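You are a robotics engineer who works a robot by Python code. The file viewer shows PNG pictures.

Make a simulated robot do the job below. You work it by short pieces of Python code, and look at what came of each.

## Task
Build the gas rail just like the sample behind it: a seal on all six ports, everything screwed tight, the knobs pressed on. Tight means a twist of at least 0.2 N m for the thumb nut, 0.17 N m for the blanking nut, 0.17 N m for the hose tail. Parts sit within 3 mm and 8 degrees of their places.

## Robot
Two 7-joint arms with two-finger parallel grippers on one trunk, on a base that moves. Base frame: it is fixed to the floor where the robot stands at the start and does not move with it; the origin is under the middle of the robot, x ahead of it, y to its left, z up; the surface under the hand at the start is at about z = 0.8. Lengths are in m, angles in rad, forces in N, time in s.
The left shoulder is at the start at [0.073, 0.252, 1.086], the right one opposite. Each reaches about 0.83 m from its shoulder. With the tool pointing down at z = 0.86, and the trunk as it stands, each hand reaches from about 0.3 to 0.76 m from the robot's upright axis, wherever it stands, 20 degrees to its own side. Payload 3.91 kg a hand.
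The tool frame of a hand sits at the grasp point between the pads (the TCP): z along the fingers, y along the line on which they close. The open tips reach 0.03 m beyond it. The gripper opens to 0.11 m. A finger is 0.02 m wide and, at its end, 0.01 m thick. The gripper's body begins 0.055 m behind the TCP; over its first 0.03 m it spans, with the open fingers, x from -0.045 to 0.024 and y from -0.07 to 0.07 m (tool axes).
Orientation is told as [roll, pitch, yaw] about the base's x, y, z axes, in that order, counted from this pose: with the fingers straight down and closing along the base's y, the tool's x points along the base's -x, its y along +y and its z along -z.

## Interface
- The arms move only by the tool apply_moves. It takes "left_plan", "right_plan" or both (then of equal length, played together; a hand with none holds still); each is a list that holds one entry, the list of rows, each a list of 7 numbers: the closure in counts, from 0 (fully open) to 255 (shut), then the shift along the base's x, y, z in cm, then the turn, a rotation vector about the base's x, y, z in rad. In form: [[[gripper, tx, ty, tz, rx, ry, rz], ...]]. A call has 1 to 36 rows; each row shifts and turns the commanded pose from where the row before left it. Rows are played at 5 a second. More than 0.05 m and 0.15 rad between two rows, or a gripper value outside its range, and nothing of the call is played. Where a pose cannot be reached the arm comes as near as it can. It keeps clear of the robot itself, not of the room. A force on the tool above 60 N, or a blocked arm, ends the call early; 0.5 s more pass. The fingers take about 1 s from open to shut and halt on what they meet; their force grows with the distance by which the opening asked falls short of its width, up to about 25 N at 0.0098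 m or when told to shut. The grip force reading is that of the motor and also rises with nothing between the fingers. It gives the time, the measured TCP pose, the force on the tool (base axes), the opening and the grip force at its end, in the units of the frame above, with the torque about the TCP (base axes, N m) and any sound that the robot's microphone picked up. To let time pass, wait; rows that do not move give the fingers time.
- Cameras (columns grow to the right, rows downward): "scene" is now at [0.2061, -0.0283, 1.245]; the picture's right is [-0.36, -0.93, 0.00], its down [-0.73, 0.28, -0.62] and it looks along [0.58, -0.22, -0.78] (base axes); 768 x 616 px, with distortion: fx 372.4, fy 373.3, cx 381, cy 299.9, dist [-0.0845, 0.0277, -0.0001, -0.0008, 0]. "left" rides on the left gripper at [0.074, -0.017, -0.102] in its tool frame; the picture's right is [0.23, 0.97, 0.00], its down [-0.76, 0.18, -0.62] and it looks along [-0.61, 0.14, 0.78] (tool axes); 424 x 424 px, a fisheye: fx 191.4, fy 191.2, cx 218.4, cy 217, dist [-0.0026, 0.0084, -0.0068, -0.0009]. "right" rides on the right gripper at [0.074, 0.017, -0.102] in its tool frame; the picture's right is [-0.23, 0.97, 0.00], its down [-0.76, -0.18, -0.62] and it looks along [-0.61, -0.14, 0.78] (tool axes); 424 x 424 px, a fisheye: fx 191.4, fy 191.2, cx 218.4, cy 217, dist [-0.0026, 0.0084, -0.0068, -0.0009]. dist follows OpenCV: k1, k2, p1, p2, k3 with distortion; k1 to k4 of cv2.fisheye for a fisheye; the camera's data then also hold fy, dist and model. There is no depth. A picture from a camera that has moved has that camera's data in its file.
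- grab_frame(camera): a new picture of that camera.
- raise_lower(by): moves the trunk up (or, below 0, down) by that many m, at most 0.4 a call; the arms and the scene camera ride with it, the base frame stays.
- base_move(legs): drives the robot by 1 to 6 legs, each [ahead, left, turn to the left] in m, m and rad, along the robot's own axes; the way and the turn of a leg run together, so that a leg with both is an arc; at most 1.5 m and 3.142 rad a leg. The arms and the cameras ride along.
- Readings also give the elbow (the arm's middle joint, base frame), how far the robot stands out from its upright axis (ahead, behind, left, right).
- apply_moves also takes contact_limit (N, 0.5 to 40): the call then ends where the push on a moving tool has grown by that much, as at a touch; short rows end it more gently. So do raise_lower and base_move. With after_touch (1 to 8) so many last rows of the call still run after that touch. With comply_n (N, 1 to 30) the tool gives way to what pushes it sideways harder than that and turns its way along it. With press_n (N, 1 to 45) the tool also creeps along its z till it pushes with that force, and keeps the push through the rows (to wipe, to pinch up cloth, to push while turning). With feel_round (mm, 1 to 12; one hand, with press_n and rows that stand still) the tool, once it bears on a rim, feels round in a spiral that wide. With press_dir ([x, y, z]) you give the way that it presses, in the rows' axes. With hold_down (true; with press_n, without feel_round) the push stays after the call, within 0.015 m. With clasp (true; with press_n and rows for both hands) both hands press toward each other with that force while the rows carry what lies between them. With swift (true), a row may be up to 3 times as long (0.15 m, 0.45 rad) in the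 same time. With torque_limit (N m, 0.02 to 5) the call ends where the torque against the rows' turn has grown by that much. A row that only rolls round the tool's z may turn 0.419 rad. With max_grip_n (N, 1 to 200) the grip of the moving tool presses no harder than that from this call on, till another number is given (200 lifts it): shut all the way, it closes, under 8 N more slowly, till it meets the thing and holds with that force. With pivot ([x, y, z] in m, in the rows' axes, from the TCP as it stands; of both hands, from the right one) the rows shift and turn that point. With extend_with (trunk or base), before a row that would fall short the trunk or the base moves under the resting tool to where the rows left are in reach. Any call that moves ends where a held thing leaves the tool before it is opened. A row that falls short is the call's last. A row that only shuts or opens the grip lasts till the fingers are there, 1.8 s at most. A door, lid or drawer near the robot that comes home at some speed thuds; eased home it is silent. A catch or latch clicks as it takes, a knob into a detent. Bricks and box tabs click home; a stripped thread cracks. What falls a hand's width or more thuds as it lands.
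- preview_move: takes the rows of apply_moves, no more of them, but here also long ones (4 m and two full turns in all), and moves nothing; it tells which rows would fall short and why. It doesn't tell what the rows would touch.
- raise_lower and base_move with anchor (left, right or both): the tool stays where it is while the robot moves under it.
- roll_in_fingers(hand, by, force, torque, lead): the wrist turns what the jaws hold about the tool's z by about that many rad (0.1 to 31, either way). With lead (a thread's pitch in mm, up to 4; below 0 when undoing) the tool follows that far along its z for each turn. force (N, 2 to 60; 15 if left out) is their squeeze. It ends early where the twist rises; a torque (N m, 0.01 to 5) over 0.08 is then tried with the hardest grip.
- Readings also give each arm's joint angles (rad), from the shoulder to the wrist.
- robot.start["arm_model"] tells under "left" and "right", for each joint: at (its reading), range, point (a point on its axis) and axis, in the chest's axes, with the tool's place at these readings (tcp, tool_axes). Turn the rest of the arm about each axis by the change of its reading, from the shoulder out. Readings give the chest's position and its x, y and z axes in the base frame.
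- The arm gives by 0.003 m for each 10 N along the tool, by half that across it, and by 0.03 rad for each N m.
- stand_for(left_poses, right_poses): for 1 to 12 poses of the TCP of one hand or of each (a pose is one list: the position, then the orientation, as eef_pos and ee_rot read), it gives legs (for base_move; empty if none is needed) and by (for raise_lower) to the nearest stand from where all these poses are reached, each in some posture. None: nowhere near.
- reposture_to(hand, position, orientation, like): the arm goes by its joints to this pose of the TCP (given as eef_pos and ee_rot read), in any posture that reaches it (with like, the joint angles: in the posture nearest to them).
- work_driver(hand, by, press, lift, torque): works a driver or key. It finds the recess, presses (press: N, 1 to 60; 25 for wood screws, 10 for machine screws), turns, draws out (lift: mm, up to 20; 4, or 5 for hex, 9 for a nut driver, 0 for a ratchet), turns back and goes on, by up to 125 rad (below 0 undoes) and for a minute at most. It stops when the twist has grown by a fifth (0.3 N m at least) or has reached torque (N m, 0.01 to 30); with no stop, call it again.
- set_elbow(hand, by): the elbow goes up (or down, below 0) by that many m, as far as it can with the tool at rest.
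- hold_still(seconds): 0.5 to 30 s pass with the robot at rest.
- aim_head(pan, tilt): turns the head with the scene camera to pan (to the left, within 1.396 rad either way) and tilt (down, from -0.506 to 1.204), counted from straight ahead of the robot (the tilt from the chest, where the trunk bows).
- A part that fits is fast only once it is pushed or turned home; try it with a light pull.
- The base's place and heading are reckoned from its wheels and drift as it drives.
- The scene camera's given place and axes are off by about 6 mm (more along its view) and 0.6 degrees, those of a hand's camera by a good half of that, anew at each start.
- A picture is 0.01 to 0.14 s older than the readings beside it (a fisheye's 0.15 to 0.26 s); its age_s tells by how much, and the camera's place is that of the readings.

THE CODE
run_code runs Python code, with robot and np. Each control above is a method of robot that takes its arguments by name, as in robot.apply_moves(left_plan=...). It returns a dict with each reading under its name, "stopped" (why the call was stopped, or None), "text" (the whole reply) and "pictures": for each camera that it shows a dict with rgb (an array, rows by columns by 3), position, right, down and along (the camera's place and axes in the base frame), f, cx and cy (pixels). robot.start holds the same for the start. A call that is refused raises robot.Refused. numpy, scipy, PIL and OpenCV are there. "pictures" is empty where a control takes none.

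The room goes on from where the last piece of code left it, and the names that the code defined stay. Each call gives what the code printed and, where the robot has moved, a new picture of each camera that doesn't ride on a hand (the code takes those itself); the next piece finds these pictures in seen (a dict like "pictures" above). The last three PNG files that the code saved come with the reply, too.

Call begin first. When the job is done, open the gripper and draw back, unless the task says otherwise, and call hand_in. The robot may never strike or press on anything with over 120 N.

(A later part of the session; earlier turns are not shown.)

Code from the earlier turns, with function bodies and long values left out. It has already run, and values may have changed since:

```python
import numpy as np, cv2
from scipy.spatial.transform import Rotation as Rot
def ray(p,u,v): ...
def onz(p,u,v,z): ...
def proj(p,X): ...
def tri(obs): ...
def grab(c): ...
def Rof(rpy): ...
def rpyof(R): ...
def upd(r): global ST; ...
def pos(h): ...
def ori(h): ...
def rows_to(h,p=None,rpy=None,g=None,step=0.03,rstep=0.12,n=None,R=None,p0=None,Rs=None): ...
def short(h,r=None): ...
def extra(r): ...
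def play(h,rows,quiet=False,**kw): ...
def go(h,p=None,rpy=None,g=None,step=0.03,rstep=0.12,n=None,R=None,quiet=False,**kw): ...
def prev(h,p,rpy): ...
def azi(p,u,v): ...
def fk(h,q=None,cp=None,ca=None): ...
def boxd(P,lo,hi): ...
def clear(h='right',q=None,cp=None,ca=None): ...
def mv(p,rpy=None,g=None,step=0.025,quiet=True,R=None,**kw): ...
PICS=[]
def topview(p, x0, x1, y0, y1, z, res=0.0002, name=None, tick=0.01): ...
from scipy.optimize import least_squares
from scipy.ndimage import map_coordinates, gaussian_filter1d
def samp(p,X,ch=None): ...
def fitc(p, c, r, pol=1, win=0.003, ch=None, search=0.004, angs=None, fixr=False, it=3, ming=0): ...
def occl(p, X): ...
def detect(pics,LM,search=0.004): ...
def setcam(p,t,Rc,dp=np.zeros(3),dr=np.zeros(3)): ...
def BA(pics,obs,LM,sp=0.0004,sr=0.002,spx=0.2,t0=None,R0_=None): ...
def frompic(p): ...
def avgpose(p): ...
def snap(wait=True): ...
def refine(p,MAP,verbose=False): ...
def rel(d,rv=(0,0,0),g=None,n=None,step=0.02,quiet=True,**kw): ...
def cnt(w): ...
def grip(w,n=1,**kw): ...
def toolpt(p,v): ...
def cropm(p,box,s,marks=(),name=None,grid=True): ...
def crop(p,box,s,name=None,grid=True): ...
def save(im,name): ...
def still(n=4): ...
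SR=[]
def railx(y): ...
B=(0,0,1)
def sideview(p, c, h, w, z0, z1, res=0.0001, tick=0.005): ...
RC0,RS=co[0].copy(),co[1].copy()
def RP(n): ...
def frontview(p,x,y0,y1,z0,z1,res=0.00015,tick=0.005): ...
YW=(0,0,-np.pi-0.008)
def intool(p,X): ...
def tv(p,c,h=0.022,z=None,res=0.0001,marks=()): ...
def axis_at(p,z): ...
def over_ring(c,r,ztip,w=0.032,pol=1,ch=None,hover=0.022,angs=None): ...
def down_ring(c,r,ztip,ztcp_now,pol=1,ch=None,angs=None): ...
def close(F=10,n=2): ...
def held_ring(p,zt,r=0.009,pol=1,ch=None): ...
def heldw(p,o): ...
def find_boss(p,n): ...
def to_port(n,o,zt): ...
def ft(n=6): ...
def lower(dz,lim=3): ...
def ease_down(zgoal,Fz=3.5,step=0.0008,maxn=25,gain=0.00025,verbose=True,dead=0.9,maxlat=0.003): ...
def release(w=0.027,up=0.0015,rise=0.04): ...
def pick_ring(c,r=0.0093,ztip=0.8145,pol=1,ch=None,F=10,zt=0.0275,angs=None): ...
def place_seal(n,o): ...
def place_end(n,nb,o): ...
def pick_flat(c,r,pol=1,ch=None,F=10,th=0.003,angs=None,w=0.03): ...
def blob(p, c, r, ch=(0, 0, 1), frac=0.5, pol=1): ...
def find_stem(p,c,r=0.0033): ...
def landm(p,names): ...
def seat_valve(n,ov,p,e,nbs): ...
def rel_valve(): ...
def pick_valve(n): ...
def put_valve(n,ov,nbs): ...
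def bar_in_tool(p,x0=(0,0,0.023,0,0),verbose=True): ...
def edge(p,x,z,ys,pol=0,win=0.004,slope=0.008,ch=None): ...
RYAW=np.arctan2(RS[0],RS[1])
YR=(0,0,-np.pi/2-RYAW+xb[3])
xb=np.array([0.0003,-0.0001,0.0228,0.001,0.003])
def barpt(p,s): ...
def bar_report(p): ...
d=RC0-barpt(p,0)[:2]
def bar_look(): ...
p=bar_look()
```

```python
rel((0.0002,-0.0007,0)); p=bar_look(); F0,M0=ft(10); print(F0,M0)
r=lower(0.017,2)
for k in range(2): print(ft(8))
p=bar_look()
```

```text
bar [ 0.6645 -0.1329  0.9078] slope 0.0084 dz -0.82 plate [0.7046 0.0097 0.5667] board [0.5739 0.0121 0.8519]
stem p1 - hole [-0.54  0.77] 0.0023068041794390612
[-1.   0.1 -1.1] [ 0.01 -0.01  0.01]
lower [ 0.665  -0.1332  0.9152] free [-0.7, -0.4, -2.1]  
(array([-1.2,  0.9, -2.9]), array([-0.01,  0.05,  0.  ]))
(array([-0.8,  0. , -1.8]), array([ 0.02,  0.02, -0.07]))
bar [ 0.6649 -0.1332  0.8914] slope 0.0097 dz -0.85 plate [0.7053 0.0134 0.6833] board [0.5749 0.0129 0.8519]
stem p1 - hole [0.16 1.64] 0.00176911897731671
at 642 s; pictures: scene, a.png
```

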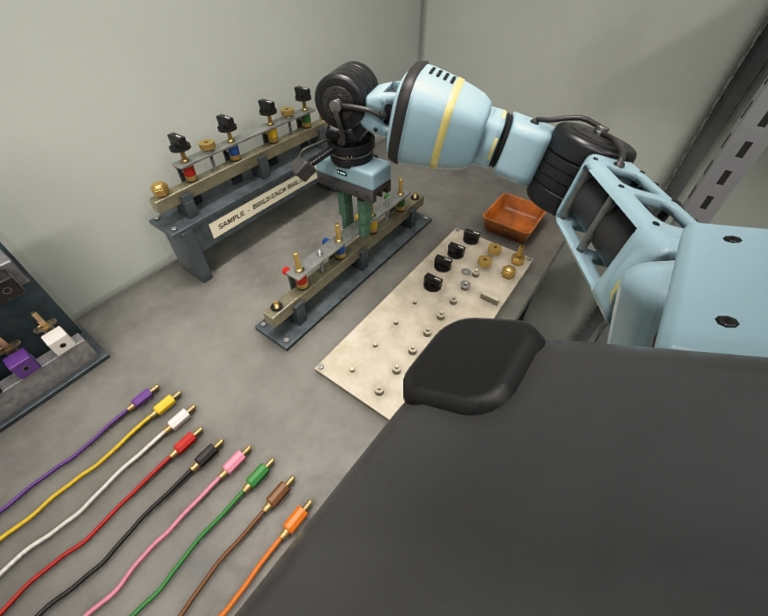

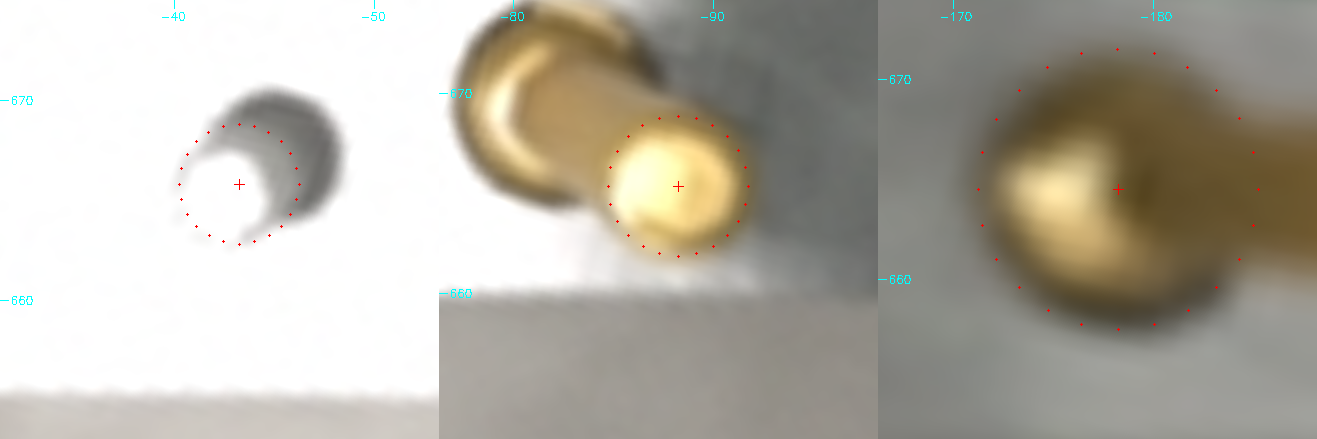

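```python
rel((0,0.0003,0)); ok=ease_down(0.908,Fz=1.5,step=0.0007,dead=1.3,maxn=10); print(ok); p=snap(False); print(barpt(p,0))
if barpt(p,0)[2]<0.8925:
    rel((0,0,0.0006)); grip(0.042,4); rel((0,0,0.06),step=0.012); p=snap(); crop(p,(100,10,330,260),4,'b.png')
```

```text
[ 0.6641 -0.1338  0.9123] [-0.6 -0.2 -2.4] [0.0, -0.03, -0.04]
  [ 0.6641 -0.1338  0.9124] [-0.7 -0.1 -2.6] [-0.03, -0.02, -0.03]
  [ 0.6641 -0.1338  0.9124] [-1.2 -0.6 -1.8] [0.0, -0.01, -0.06]
  [ 0.6641 -0.1338  0.9124] [ 0.7 -0.2 -2.1] [0.0, 0.04, -0.01]
  [ 0.6641 -0.1338  0.9124] [-0.5 -0.3 -1.6] [0.05, 0.0, -0.01]
  [ 0.6641 -0.1338  0.9124] [-0.6  1.3 -2.2] [-0.04, -0.01, -0.01]
  [ 0.6641 -0.1338  0.9124] [-0.3  0.  -2.6] [0.01, -0.01, 0.0]
  [ 0.6641 -0.1338  0.9124] [-0.5  0.  -2.8] [0.02, -0.02, -0.06]
  [ 0.6641 -0.1338  0.9124] [ 0.2  0.4 -2.1] [0.0, -0.01, -0.05]
  [ 0.6641 -0.1338  0.9124] [ 1.1 -0.6 -1.6] [0.02, 0.02, -0.01]
False
[ 0.66438634 -0.13305513  0.88997698]
at 657 s; pictures: scene, b.png
```

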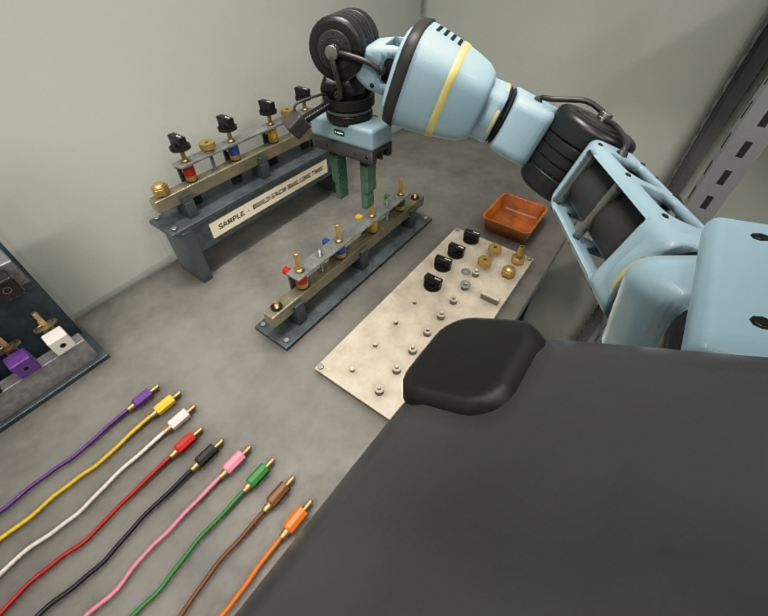

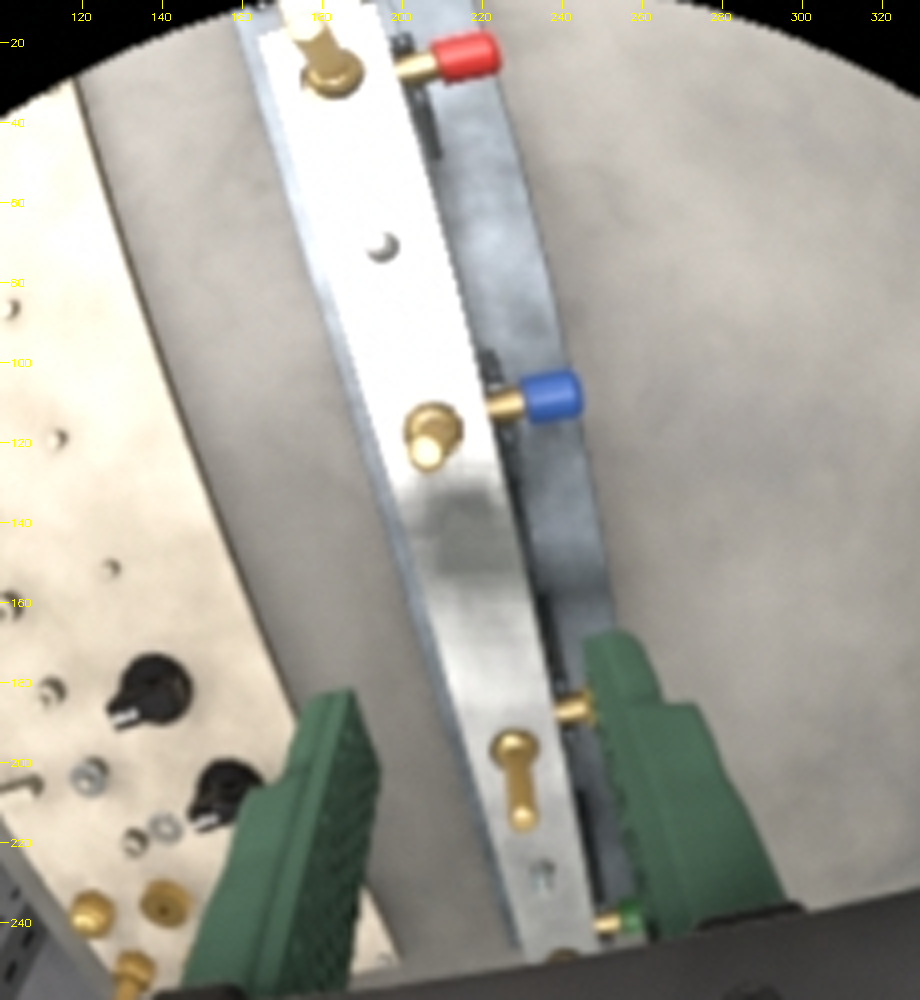

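```python
K0=dict(w0=(0.474,-0.192,0.8165),w1=(0.492,-0.228,0.8085),n0=(0.4732,-0.2698,0.82),n1=(0.4726,-0.3156,0.82),cap=(0.427,-0.271,0.822),tail=(0.426,-0.316,0.822),k0=(0.524,-0.164,0.815),k1=(0.534,-0.218,0.815),k2=(0.532,-0.264,0.815),k3=(0.528,-0.319,0.815))
mv((0.56,-0.15,0.98),YW,g=cnt(0.05)); KT={}
for n in('k0','k1','k2','k3','n1','n0','w1','w0'):
    x,y,z=K0[n]
    if n=='k0': mv((x-0.069,y+0.0155,0.95),YW)
    mv((x-0.069,y+0.0155,0.895),YW); KT[n]=snap()
t=[tv(KT[n],K0[n],h=0.02,res=0.0001) for n in KT]
save(np.vstack([np.hstack(t[:4]),np.hstack(t[4:])]),'a.png')
save(np.hstack([tv(KT[m],K0[n],h=0.03,res=0.0001) for n,m in(('cap','n0'),('tail','n1'))]),'b.png')
```

```text
at 673 s; pictures: scene, a.png, b.png
```

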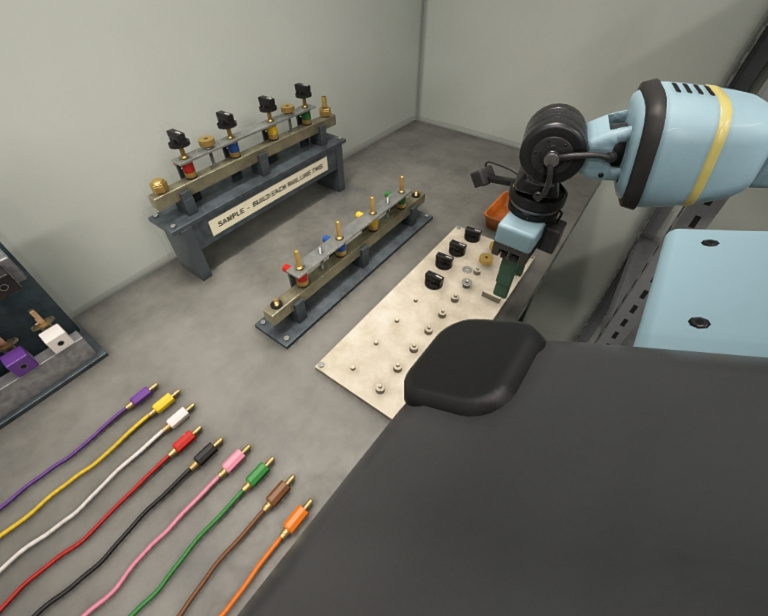

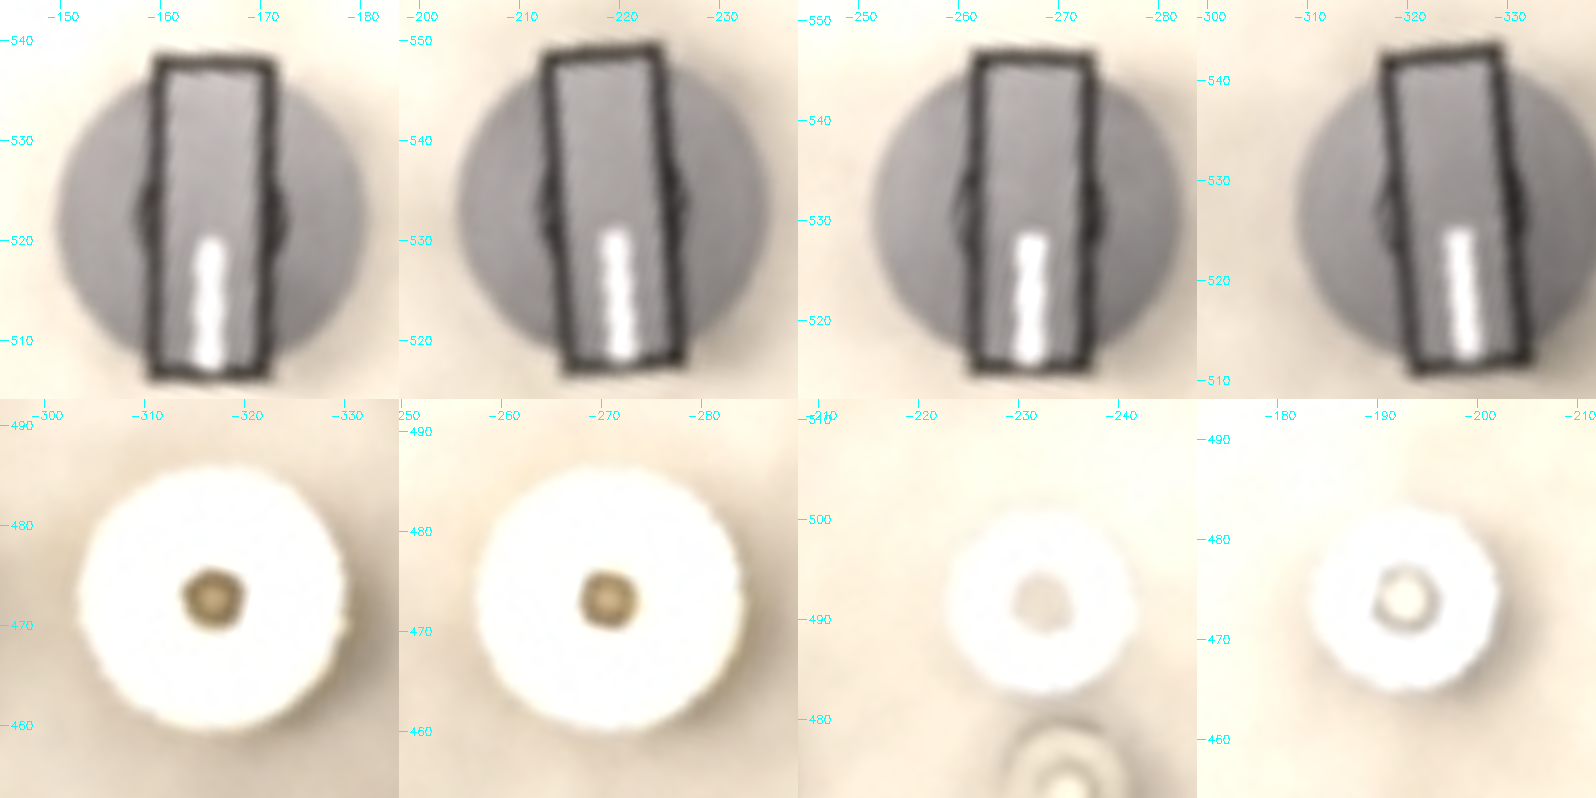

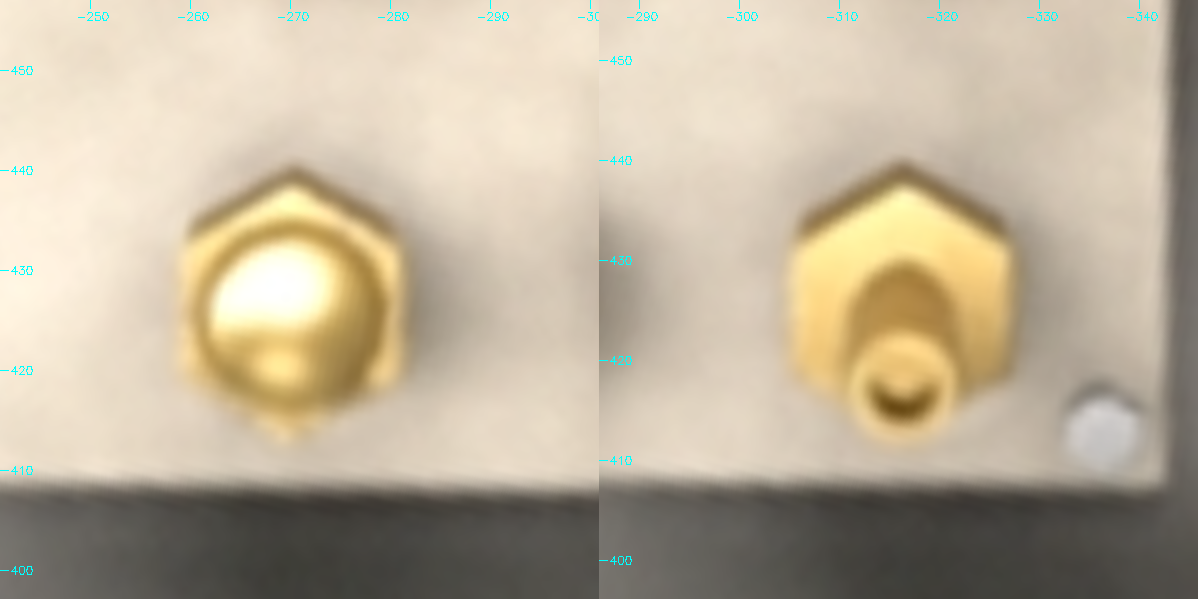

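```python
for n in('w0','w1'):
    f=fitc(KT[n],K0[n],0.0092,pol=-1,ch=B,win=0.0015,search=0.005); print(n,f); K0[n]=tuple(f[0])
for n in('n0','n1'):
    f=fitc(KT[n],K0[n],0.003,pol=1,win=0.0012,search=0.002); print(n,f)
CW=(1,0,-1)
c=np.array(K0['w0'])
p,i0=over_ring(c,0.009,0.8135,ch=CW)
p,d,i1=down_ring(c,0.009,0.8135,p['tcp'][2],ch=CW)
save(np.hstack([i0,i1]),'a.png')
```

```text
w0 (array([ 0.47410676, -0.19275143,  0.8165    ]), np.float64(0.009165479789598021), 0.14949648823596678, np.float64(0.8333333333333334))
w1 (array([ 0.49172566, -0.2321473 ,  0.8085    ]), np.float64(0.00920822312234749), 0.17435097285869533, np.float64(0.9375))
n0 (array([ 0.47310714, -0.27069641,  0.82      ]), np.float64(0.002849760944615576), 0.08018223492838884, np.float64(1.0))
n1 (array([ 0.47264633, -0.317007  ,  0.82      ]), np.float64(0.0029706908711286868), 0.0937942306277154, np.float64(1.0))
hover err [-0.45 -0.02  0.  ] (np.float64(0.009418571843114436), 0.23583060822303123, np.float64(0.8333333333333334)) [ 0.47433298 -0.19236905  0.86584724]
low err [-0.33  1.34  0.  ] (np.float64(0.00924632668647116), 0.26873435268873463, np.float64(0.7291666666666666)) [ 0.47401066 -0.19541001  0.843077  ]
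at 679 s; pictures: scene, a.png
```

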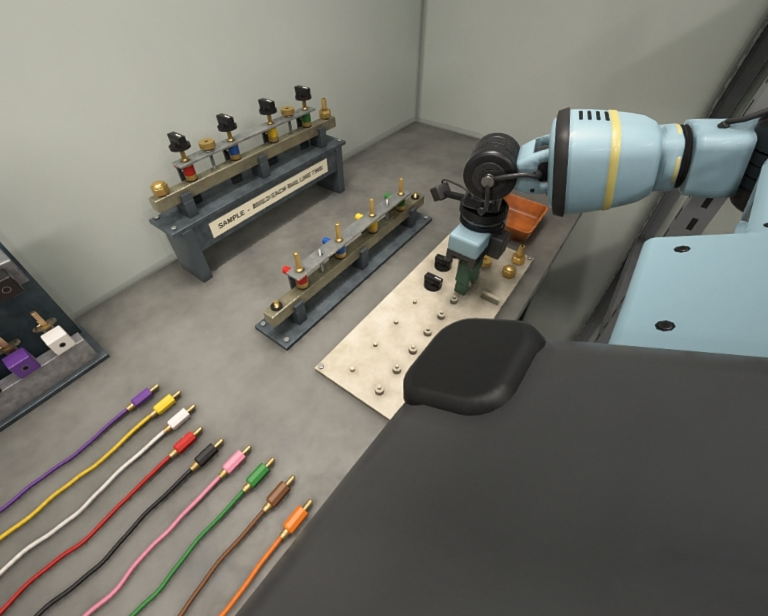

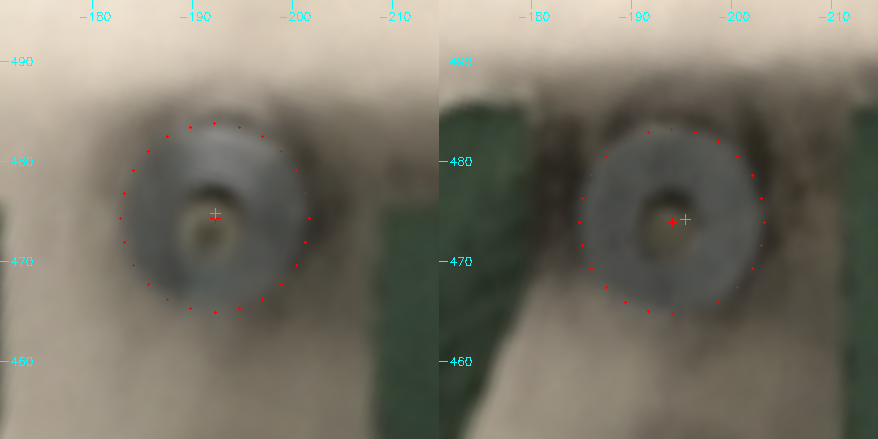

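```python
def held_washer(p,zt):
    c=toolpt(p,(0,0,zt))[0]; out=[]
    a=np.radians(np.r_[np.arange(-50,51,6),np.arange(130,231,6)])
    for pol in(1,-1):
        f=fitc(p,c,0.009,pol=pol,win=0.0012,search=0.002,angs=a); g=fitc(p,c,0.0035,pol=-pol,win=0.001,search=0.002)
        for h,r0 in((f,0.009),(g,0.0034)):
            if h: print('   ',pol,(intool(p,h[0])*1000).round(2),round(h[1]*2000,2),round(h[3],2))
            if h and h[3]>0.85 and abs(h[1]-r0)<0.0005: out.append(intool(p,h[0]))
    return np.mean(out,0) if out else None
rel((d[0],d[1],0)); close(10); zg=snap(False)['tcp'][2]; rel((0,0,0.03),step=0.005); zt=zg-0.8166
p=snap(); o=held_washer(p,zt); print(o)
i0=tv(p,toolpt(p,(0,0,zt))[0],marks=[(heldw(p,o),0.009,(255,0,0))] if o is not None else [])
assert o is not None and p['w']>0.014
rel((0,0,0.975-p['tcp'][2])); xy=RP('t0')-(Rof(YW)@o)[:2]; mv((0.6,xy[1],0.975),YW); mv((*xy,0.975),YW); mv((*xy,0.955),YW); p=snap()
print(heldw(p,o),RP('t0'))
save(np.hstack([i0,tv(p,(*RP('t0'),0.901),marks=[(RP('t0'),0.003,(255,0,0))]),tv(p,heldw(p,o),marks=[(heldw(p,o),0.009,(255,0,0))])]),'a.png')
```

```text
closed right p=[0.475, -0.1925, 0.8433] rpy=[-0.002, 0.009, 3.135] F=[-0.7, -0.5, 0.0] M=[0.01, -0.02, 0.02] w=0.0169 gf=9.6 right joints allow a turn about the tool's z of: [2.618, -3.142] | stops so far: 1
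    1 [-0.68 -0.29 25.82] 17.59 0.82
    1 [-0.3  -0.19 25.83] 6.78 1.0
    -1 [ 2.93 -3.3  25.87] 16.39 0.44
    -1 [ 2.97  2.98 25.85] 8.48 0.44
[-0.00030275 -0.00019099  0.02582813]
[ 0.66418993 -0.04109277  0.92914394] [ 0.6640111  -0.04230104]
at 690 s; pictures: scene, a.png
```

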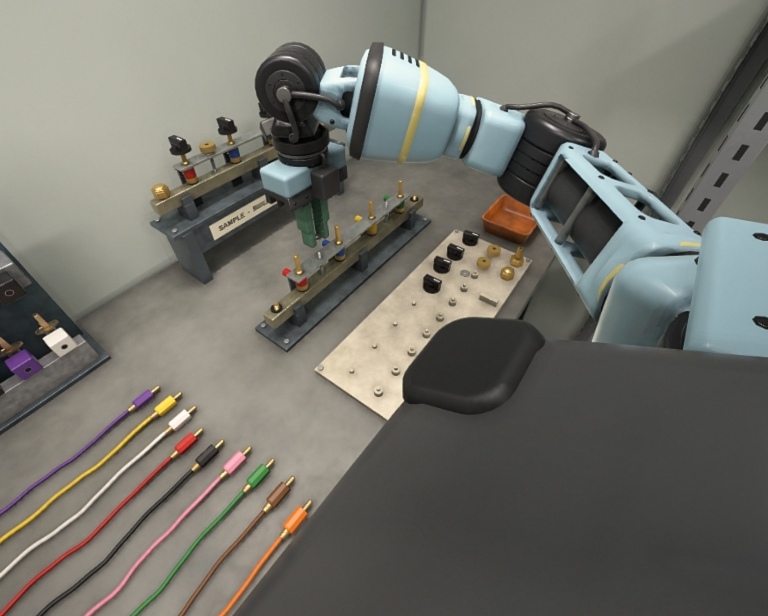

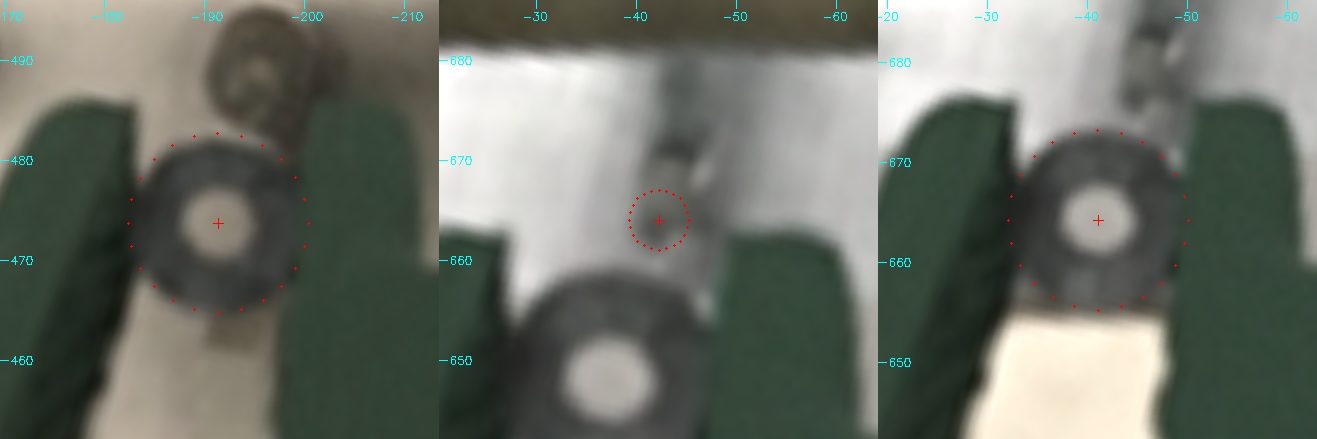

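```python
ZST=0.9215
def stems(p,names):
    out=[]
    for n in names:
        f=find_stem(p,(*RP(n),ZST)); e=f[0][:2]-RP(n); print('  stem',n,(e*1000).round(2),round(f[3],2)); out.append(e)
    return np.mean(out,0)
def stemview(p,names): return [tv(p,(*RP(n),ZST),h=0.011,res=0.00005,marks=[(find_stem(p,(*RP(n),ZST))[0],0.0033,(255,0,0))]) for n in names]
e0=stems(p,['p0','p1']); be0=edge(p,0.677,0.892,np.arange(-0.07,-0.015,0.002),pol=-1,win=0.003); print(be0)
Y=heldw(p,o); d=RP('t0')-Y[:2]; rel((d[0],d[1],0.9045-Y[2]),step=0.006)
p=snap(); e1=stems(p,['p0','p1']); be1=edge(p,0.677,0.892,np.arange(-0.07,-0.015,0.002),pol=-1,win=0.003); print(be1)
Y=heldw(p,o); print(Y,((RP('t0')-Y[:2])*1000).round(2),((e1-e0)*1000).round(2))
save(np.hstack(stemview(p,['p0','p1'])+[tv(p,(*RP('t0'),0.901),h=0.011,res=0.00005,marks=[(Y,0.003,(255,0,0))])]),'a.png')
```

```text
stem p0 [ 4.48 -3.33] 0.7
  stem p1 [-0.87 -1.63] 0.65
(np.float64(0.6773628069104607), np.float64(0.012809737869741078), 0.8928571428571429)
  stem p0 [-0.15 -3.67] 0.48
  stem p1 [-0.32 -2.33] 0.43
(np.float64(0.6791273472220742), np.float64(0.010830680653342776), 0.5714285714285714)
[ 0.6674364  -0.04287225  0.90361801] [-3.43  0.57] [-2.04 -0.52]
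at 692 s; pictures: scene, a.png
```

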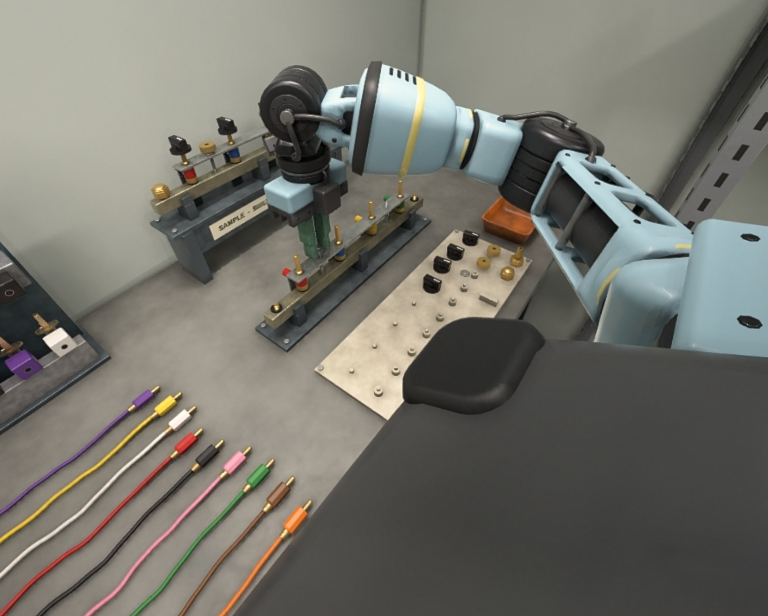

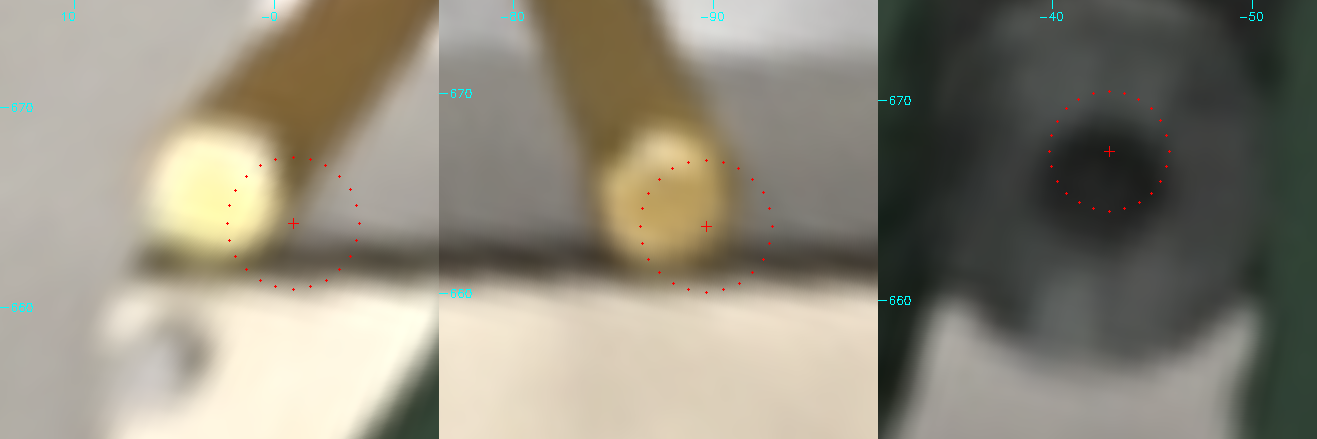

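```python
def stems(p,names,show=None):
    out=[]
    for n in names:
        c,r=blob(p,(*RP(n),ZST),0.0052,ch=(1,0.3,-0.5),frac=0.55); e=c[:2]-RP(n); print('  stem',n,(e*1000).round(2),round(r*1000,2)); out.append(e)
        if show is not None: show.append(tv(p,(*RP(n),ZST),h=0.011,res=0.00005,marks=[(c,0.0033,(255,0,0))]))
    return np.mean(out,0)
e0=stems(PICS[-2],['p0','p1']); e1=stems(p,['p0','p1'])
rel((-0.0019,0.0004,0)); p=snap(); sh=[]; e2=stems(p,['p0','p1'],sh); be=edge(p,0.678,0.892,np.arange(-0.07,-0.015,0.002),pol=-1,win=0.003); print(be)
Y=heldw(p,o); print(Y,'by stems',((RP('t0')+e2-e0-Y[:2])*1000).round(2),'by edge',(RP('t0')[0]+be[0]-be0[0]-Y[0])*1000)
save(np.hstack(sh+[tv(p,(*RP('t0'),0.901),h=0.011,res=0.00005,marks=[(Y,0.003,(255,0,0))])]),'a.png')
```

```text
stem p0 [-0.47  1.04] 3.17
  stem p1 [-0.49 -0.27] 2.95
  stem p0 [1.6  0.46] 3.11
  stem p1 [ 1.44 -0.15] 2.86
  stem p0 [1.   0.57] 3.15
  stem p1 [ 0.87 -0.01] 2.78
(np.float64(0.6788129780163071), np.float64(0.006761030376412292), 0.5714285714285714)
[ 0.66449302 -0.04244772  0.90426759] by stems [0.93 0.04] by edge 0.9682471195703313
at 693 s; pictures: scene, a.png
```

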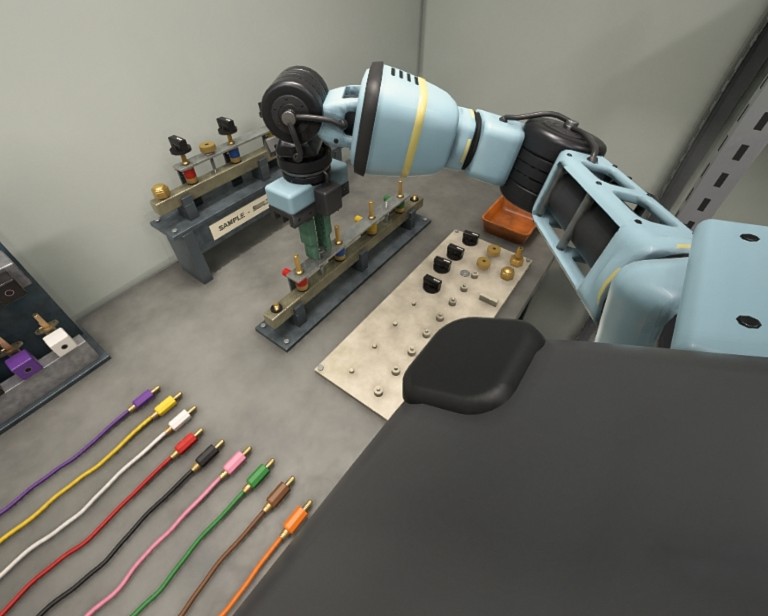

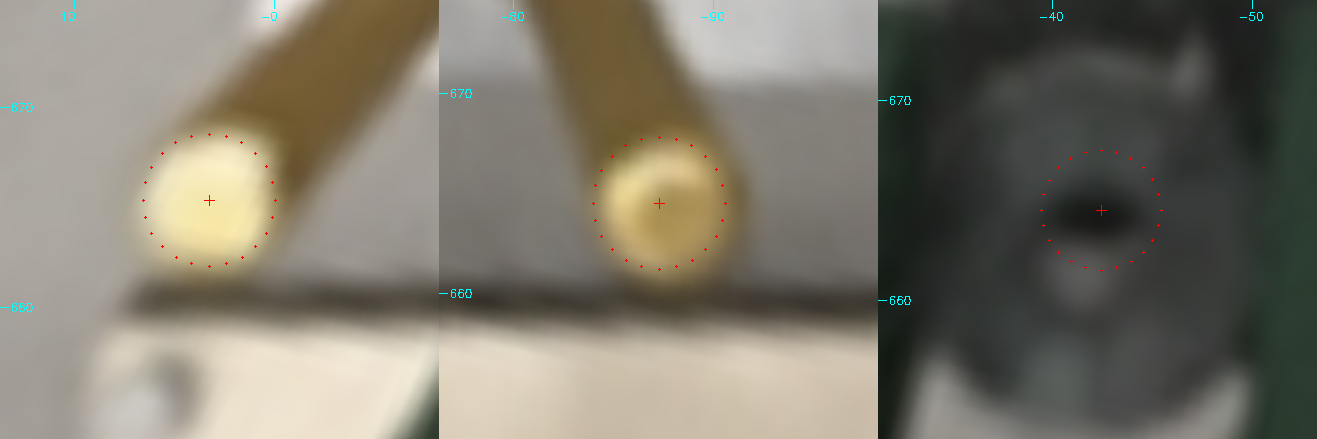

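```python
rel((0.0008,0,0)); lower(0.0065,2); ok=ease_down(0.918,Fz=2.5,step=0.0006); p=snap(False); print(ok,p['tcp'])
i0=tv(p,(*RP('t0'),0.897),h=0.022)
if ok and p['tcp'][2]<0.9238:
    release(0.028,rise=0.04); p=snap(); i0=np.hstack([i0,tv(p,(*RP('t0'),0.893),marks=[(RP('t0'),0.009,(255,0,0))])])
save(i0,'a.png')
```

```text
lower [ 0.6666 -0.0433  0.9286] touch [-0.3, -0.4, 0.7]  
  [ 0.6643 -0.0424  0.9274] [-0.4 -0.7 -0.3] [0.0, 0.01, 0.0]
  [ 0.6643 -0.0423  0.9274] [-0.3 -0.9  0.3] [0.02, 0.03, -0.01]
  [ 0.6647 -0.0425  0.9256] [-0.7  0.7  0.3] [0.02, 0.01, -0.01]
  [ 0.6652 -0.0423  0.9252] [-2.   1.   1.2] [0.05, 0.01, -0.03]
  [ 0.6646 -0.0421  0.9249] [ 0.2  1.2 -0.1] [0.04, 0.01, 0.03]
  [ 0.6646 -0.0421  0.925 ] [-0.5  0.4  0.3] [0.01, 0.0, 0.01]
  [ 0.6646 -0.0421  0.925 ] [0.5 0.3 0.6] [0.06, -0.04, 0.0]
  [ 0.6654 -0.0422  0.9222] [-0.4  0.2 -0.3] [0.01, 0.02, -0.03]
  [ 0.6654 -0.0421  0.9223] [ 0.3 -0.2 -0.2] [-0.01, 0.0, 0.02]
  [ 0.6656 -0.0436  0.9216] [ 0.3 -0.1  0.4] [0.0, -0.01, -0.01]
  [ 0.6656 -0.0436  0.9217] [0.  0.3 0.1] [-0.03, -0.01, -0.01]
  [ 0.6655 -0.0435  0.9216] [0.3 0.4 0.6] [-0.01, 0.0, 0.02]
  [ 0.6653 -0.0434  0.9214] [ 0.2 -0.1  2. ] [0.0, 0.01, -0.01]
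  [ 0.6653 -0.0433  0.9214] [ 0.4 -0.3  5.1] [-0.07, 0.06, -0.02]
True [ 0.66487405 -0.04305316  0.92156076]
at 713 s; pictures: scene, a.png
```

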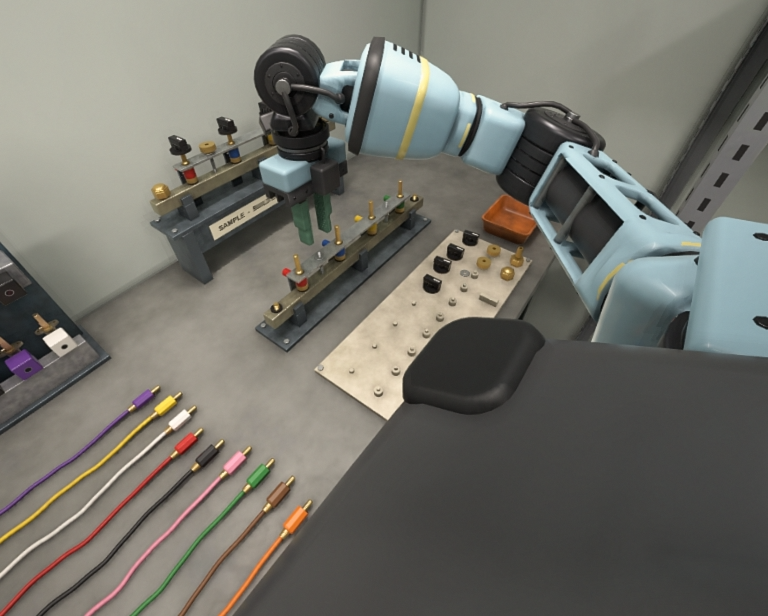

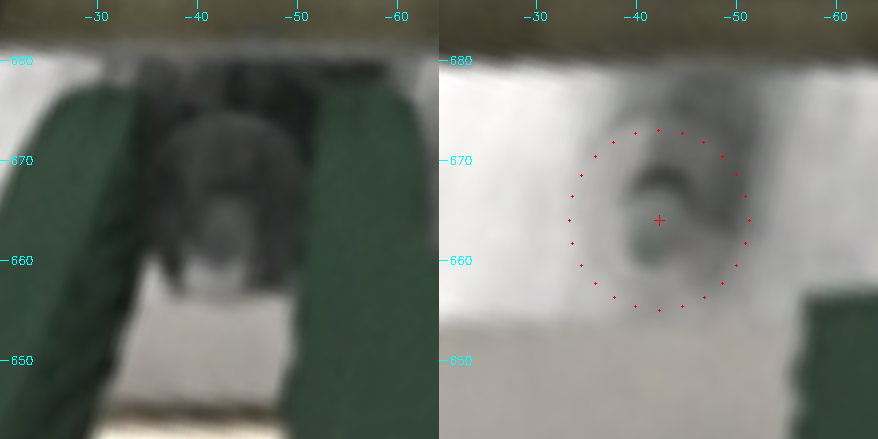

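```python
rel((0,0,0.015)); mv((0.56,-0.18,0.97),YW)
c=np.array(K0['w1']); r=0.009
p,i0=over_ring(c,r,0.8075,ch=CW,w=0.028,hover=0.026)
rel((0,0,0.8415-p['tcp'][2]),step=0.006,contact_limit=3)
p=snap(); f=fitc(p,c,r,ch=CW,win=0.0015,search=0.003); d=f[0]-axis_at(p,c[2]); print('low err',(d*1000).round(2),f[1:],p['tcp'])
assert np.linalg.norm(d)<0.0025
rv=Rot.from_matrix(Rof(YW)@p['R'].T).as_rotvec(); print(rv)
rel((d[0],d[1],0),rv=rv*0.7); lower(0.008,2.5)
for k in range(8):
    Fz=ft()[0][2]; print('  Fz',Fz)
    if Fz>2: break
    rel((0,0,-0.0004))
p=snap(False); f=fitc(p,c,r,ch=CW,win=0.0015,search=0.003); d=f[0]-axis_at(p,c[2]); print('touch err',(d*1000).round(2),f[1:],p['tcp'],short('right'))
save(np.hstack([i0,tv(p,c,marks=[(f[0],f[1],(255,0,0)),(axis_at(p,c[2]),0,(0,255,0))])]),'a.png')
```

```text
hover err [ 1.42 -0.56  0.  ] (np.float64(0.00912670351050274), 0.2253253837111601, np.float64(0.7291666666666666)) [ 0.48967161 -0.23162767  0.86440041]
low err [ 0.73 -0.06  0.  ] (np.float64(0.008953439337016485), 0.22123732679294272, np.float64(0.5833333333333334)) [ 0.4911083  -0.23136998  0.8407246 ]
[ 0.00022571  0.00189598 -0.00163193]
lower [ 0.4928 -0.2321  0.838 ] touch [0.5, -0.4, -0.5]  
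  Fz -0.5
  Fz 2.3
touch err [-0.48  0.44  0.  ] (np.float64(0.008944184000620007), 0.23380588686449275, np.float64(0.7083333333333334)) [ 0.49216735 -0.23232053  0.83828698] right p=[0.4929, -0.232, 0.838] rpy=[0.0, 0.0, 3.137] F=[-1.5, -1.1, 2.3] M=[0.02, 0.06, 0.03] w=0.0276 gf=0.1
at 727 s; pictures: scene, a.png
```

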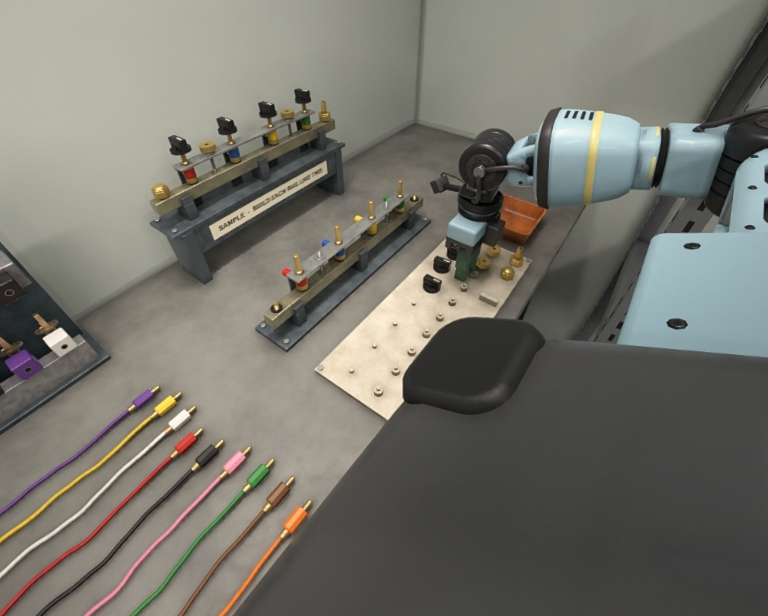

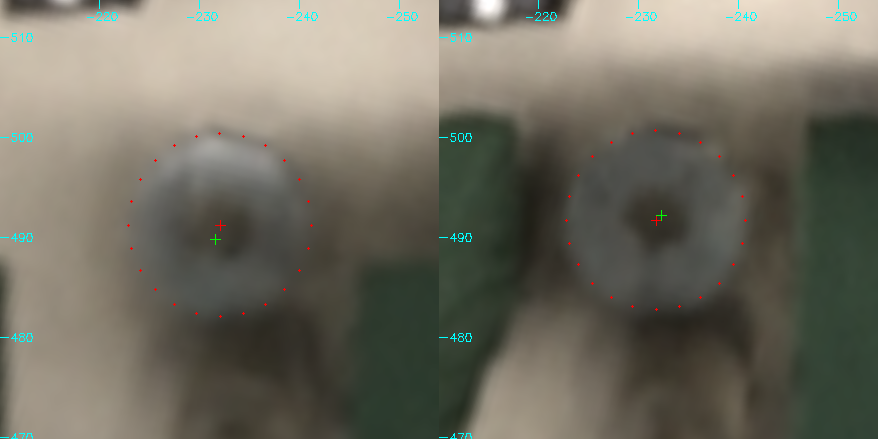

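```python
close(8,3); rel((0,0,0.005),n=5); p=snap(); i0=tv(p,toolpt(p,(0,0,0.029))[0]); print(p['w'])
if p['w']>0.015:
    rel((0,0,0.03),step=0.005); p=snap(); o=held_washer(p,0.029); print(o,p['w'])
    i0=np.hstack([i0,tv(p,toolpt(p,(0,0,0.029))[0],marks=[(heldw(p,o),0.009,(255,0,0))] if o is not None else [])])
save(i0,'a.png')
```

```text
closed right p=[0.4929, -0.2328, 0.8365] rpy=[0.0, 0.002, 3.138] F=[0.7, 1.2, 3.5] M=[0.05, -0.04, 0.0] w=0.0171 gf=8.0 right joints allow a turn about the tool's z of: [2.793, -3.142] | stops so far: 1
0.0171
    1 [-1.34 -0.05 29.  ] 17.66 0.97
    1 [-1.07  0.19 29.  ] 6.75 1.0
    -1 [ 0.99 -0.33 29.  ] 17.41 0.56
    -1 [ 2.78  1.91 29.  ] 9.2 0.54
[-1.20153896e-03  6.58483739e-05  2.89993124e-02] 0.0171
at 733 s; pictures: scene, a.png
```

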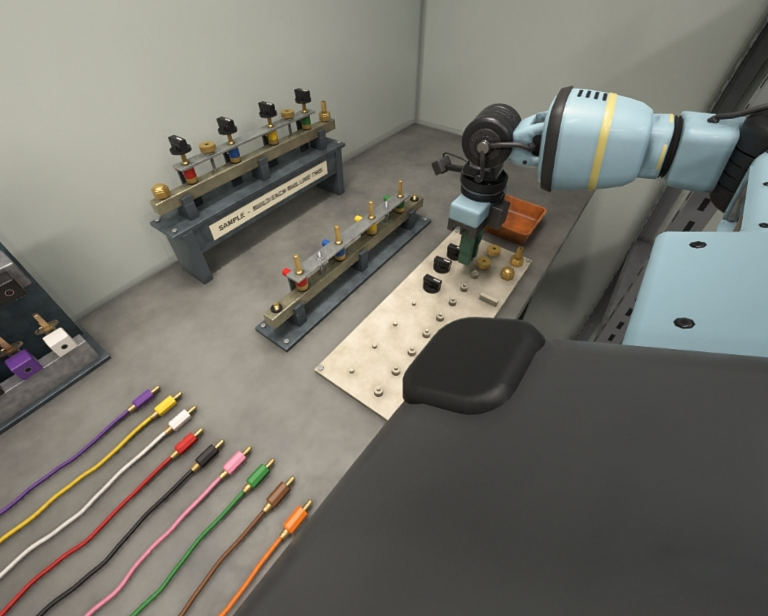

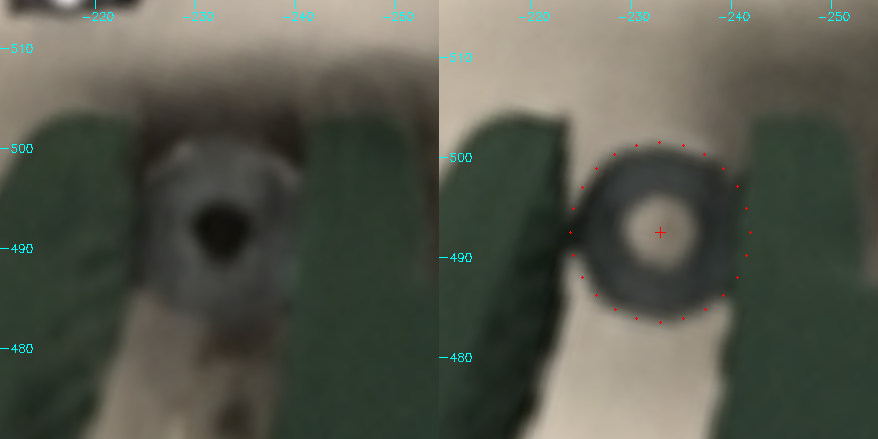

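```python
rel((0,0,0.975-p['tcp'][2]),step=0.015); xy=RP('t1')-(Rof(YW)@o)[:2]; mv((*xy,0.975),YW,step=0.015); mv((*xy,0.96),YW,step=0.01); p=snap()
print(heldw(p,o),RP('t1'),p['w']); sh=[]; e0=stems(p,['p2','p3'],sh); ys=np.arange(-0.25,-0.195,0.002); be0=edge(p,0.676,0.892,ys,pol=-1,win=0.003); print(be0)
save(np.hstack(sh+[tv(p,(*RP('t1'),0.901),h=0.011,res=0.00005,marks=[(RP('t1'),0.003,(255,0,0))]),tv(p,heldw(p,o),marks=[(heldw(p,o),0.009,(255,0,0))])]),'a.png')
```

```text
[ 0.6629231  -0.22331872  0.93067663] [ 0.66261677 -0.22220726] 0.0171
  stem p2 [0.77 0.14] 3.12
  stem p3 [ 0.97 -0.29] 2.57
(np.float64(0.6774866541628851), np.float64(-0.011967000724612209), 0.7857142857142857)
at 739 s; pictures: scene, a.png
```

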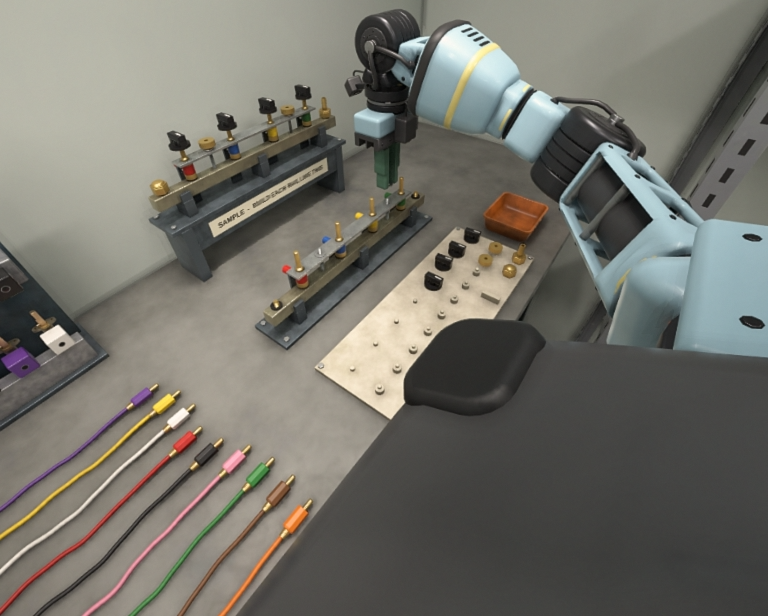

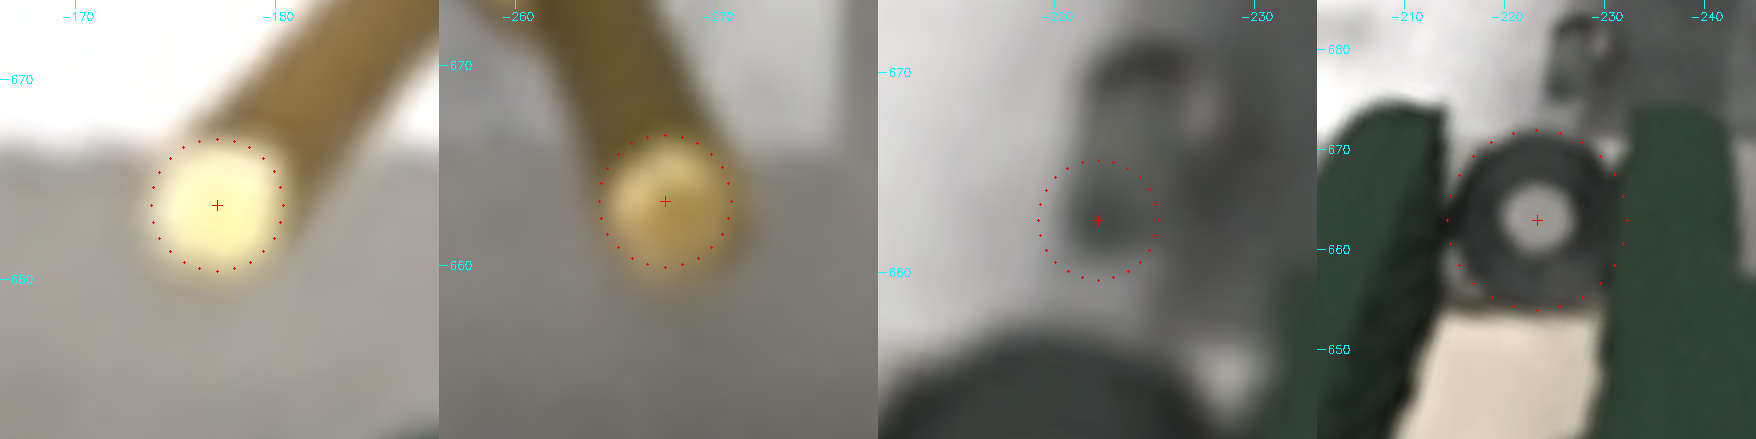

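```python
def servo_stud(n,nbs,o,corr,zh,p,tol=0.0005,it=4):
    for k in range(it):
        e=stems(p,nbs); Y=heldw(p,o); d=RP(n)+e+corr-Y[:2]; print('d',(d*1000).round(2),round(Y[2],4))
        if np.linalg.norm(d)<tol and abs(Y[2]-zh)<0.002: break
        g=1 if k==0 else 0.7
        rel((d[0]*g,d[1]*g,zh-Y[2] if abs(zh-Y[2])>0.0015 else 0),step=0.006); p=snap()
    return p
p=servo_stud('t1',['p2','p3'],o,np.array([-0.0003,-0.0004]),0.9045,p)
i0=tv(p,(*RP('t1'),0.901),h=0.011,res=0.00005,marks=[(heldw(p,o),0.003,(255,0,0))])
lower(0.008,1.5); p=snap(); print(p['tcp'],ft())
save(np.hstack([i0,tv(p,heldw(p,o),h=0.011,res=0.00005,marks=[(heldw(p,o),0.009,(255,0,0))])]),'a.png')
```

```text
stem p2 [0.77 0.14] 3.12
  stem p3 [ 0.97 -0.29] 2.57
d [0.27 0.64] 0.9307
  stem p2 [0.96 0.97] 3.16
  stem p3 [2.22 0.12] 1.61
d [ 0.56 -0.18] 0.9043
  stem p2 [1.04 1.  ] 3.29
  stem p3 [2.18 0.2 ] 1.59
d [ 0.56 -0.12] 0.9045
  stem p2 [0.51 0.09] 3.18
  stem p3 [1.11 0.28] 1.62
d [-0.25  1.17] 0.9043
lower [ 0.6646 -0.2213  0.9266] touch [-0.2, -0.9, 0.1]  
[ 0.66430637 -0.22196533  0.92692346] (array([-0.3,  0.2, -0.4]), array([-0.05,  0.  , -0.02]))
at 748 s; pictures: scene, a.png
```

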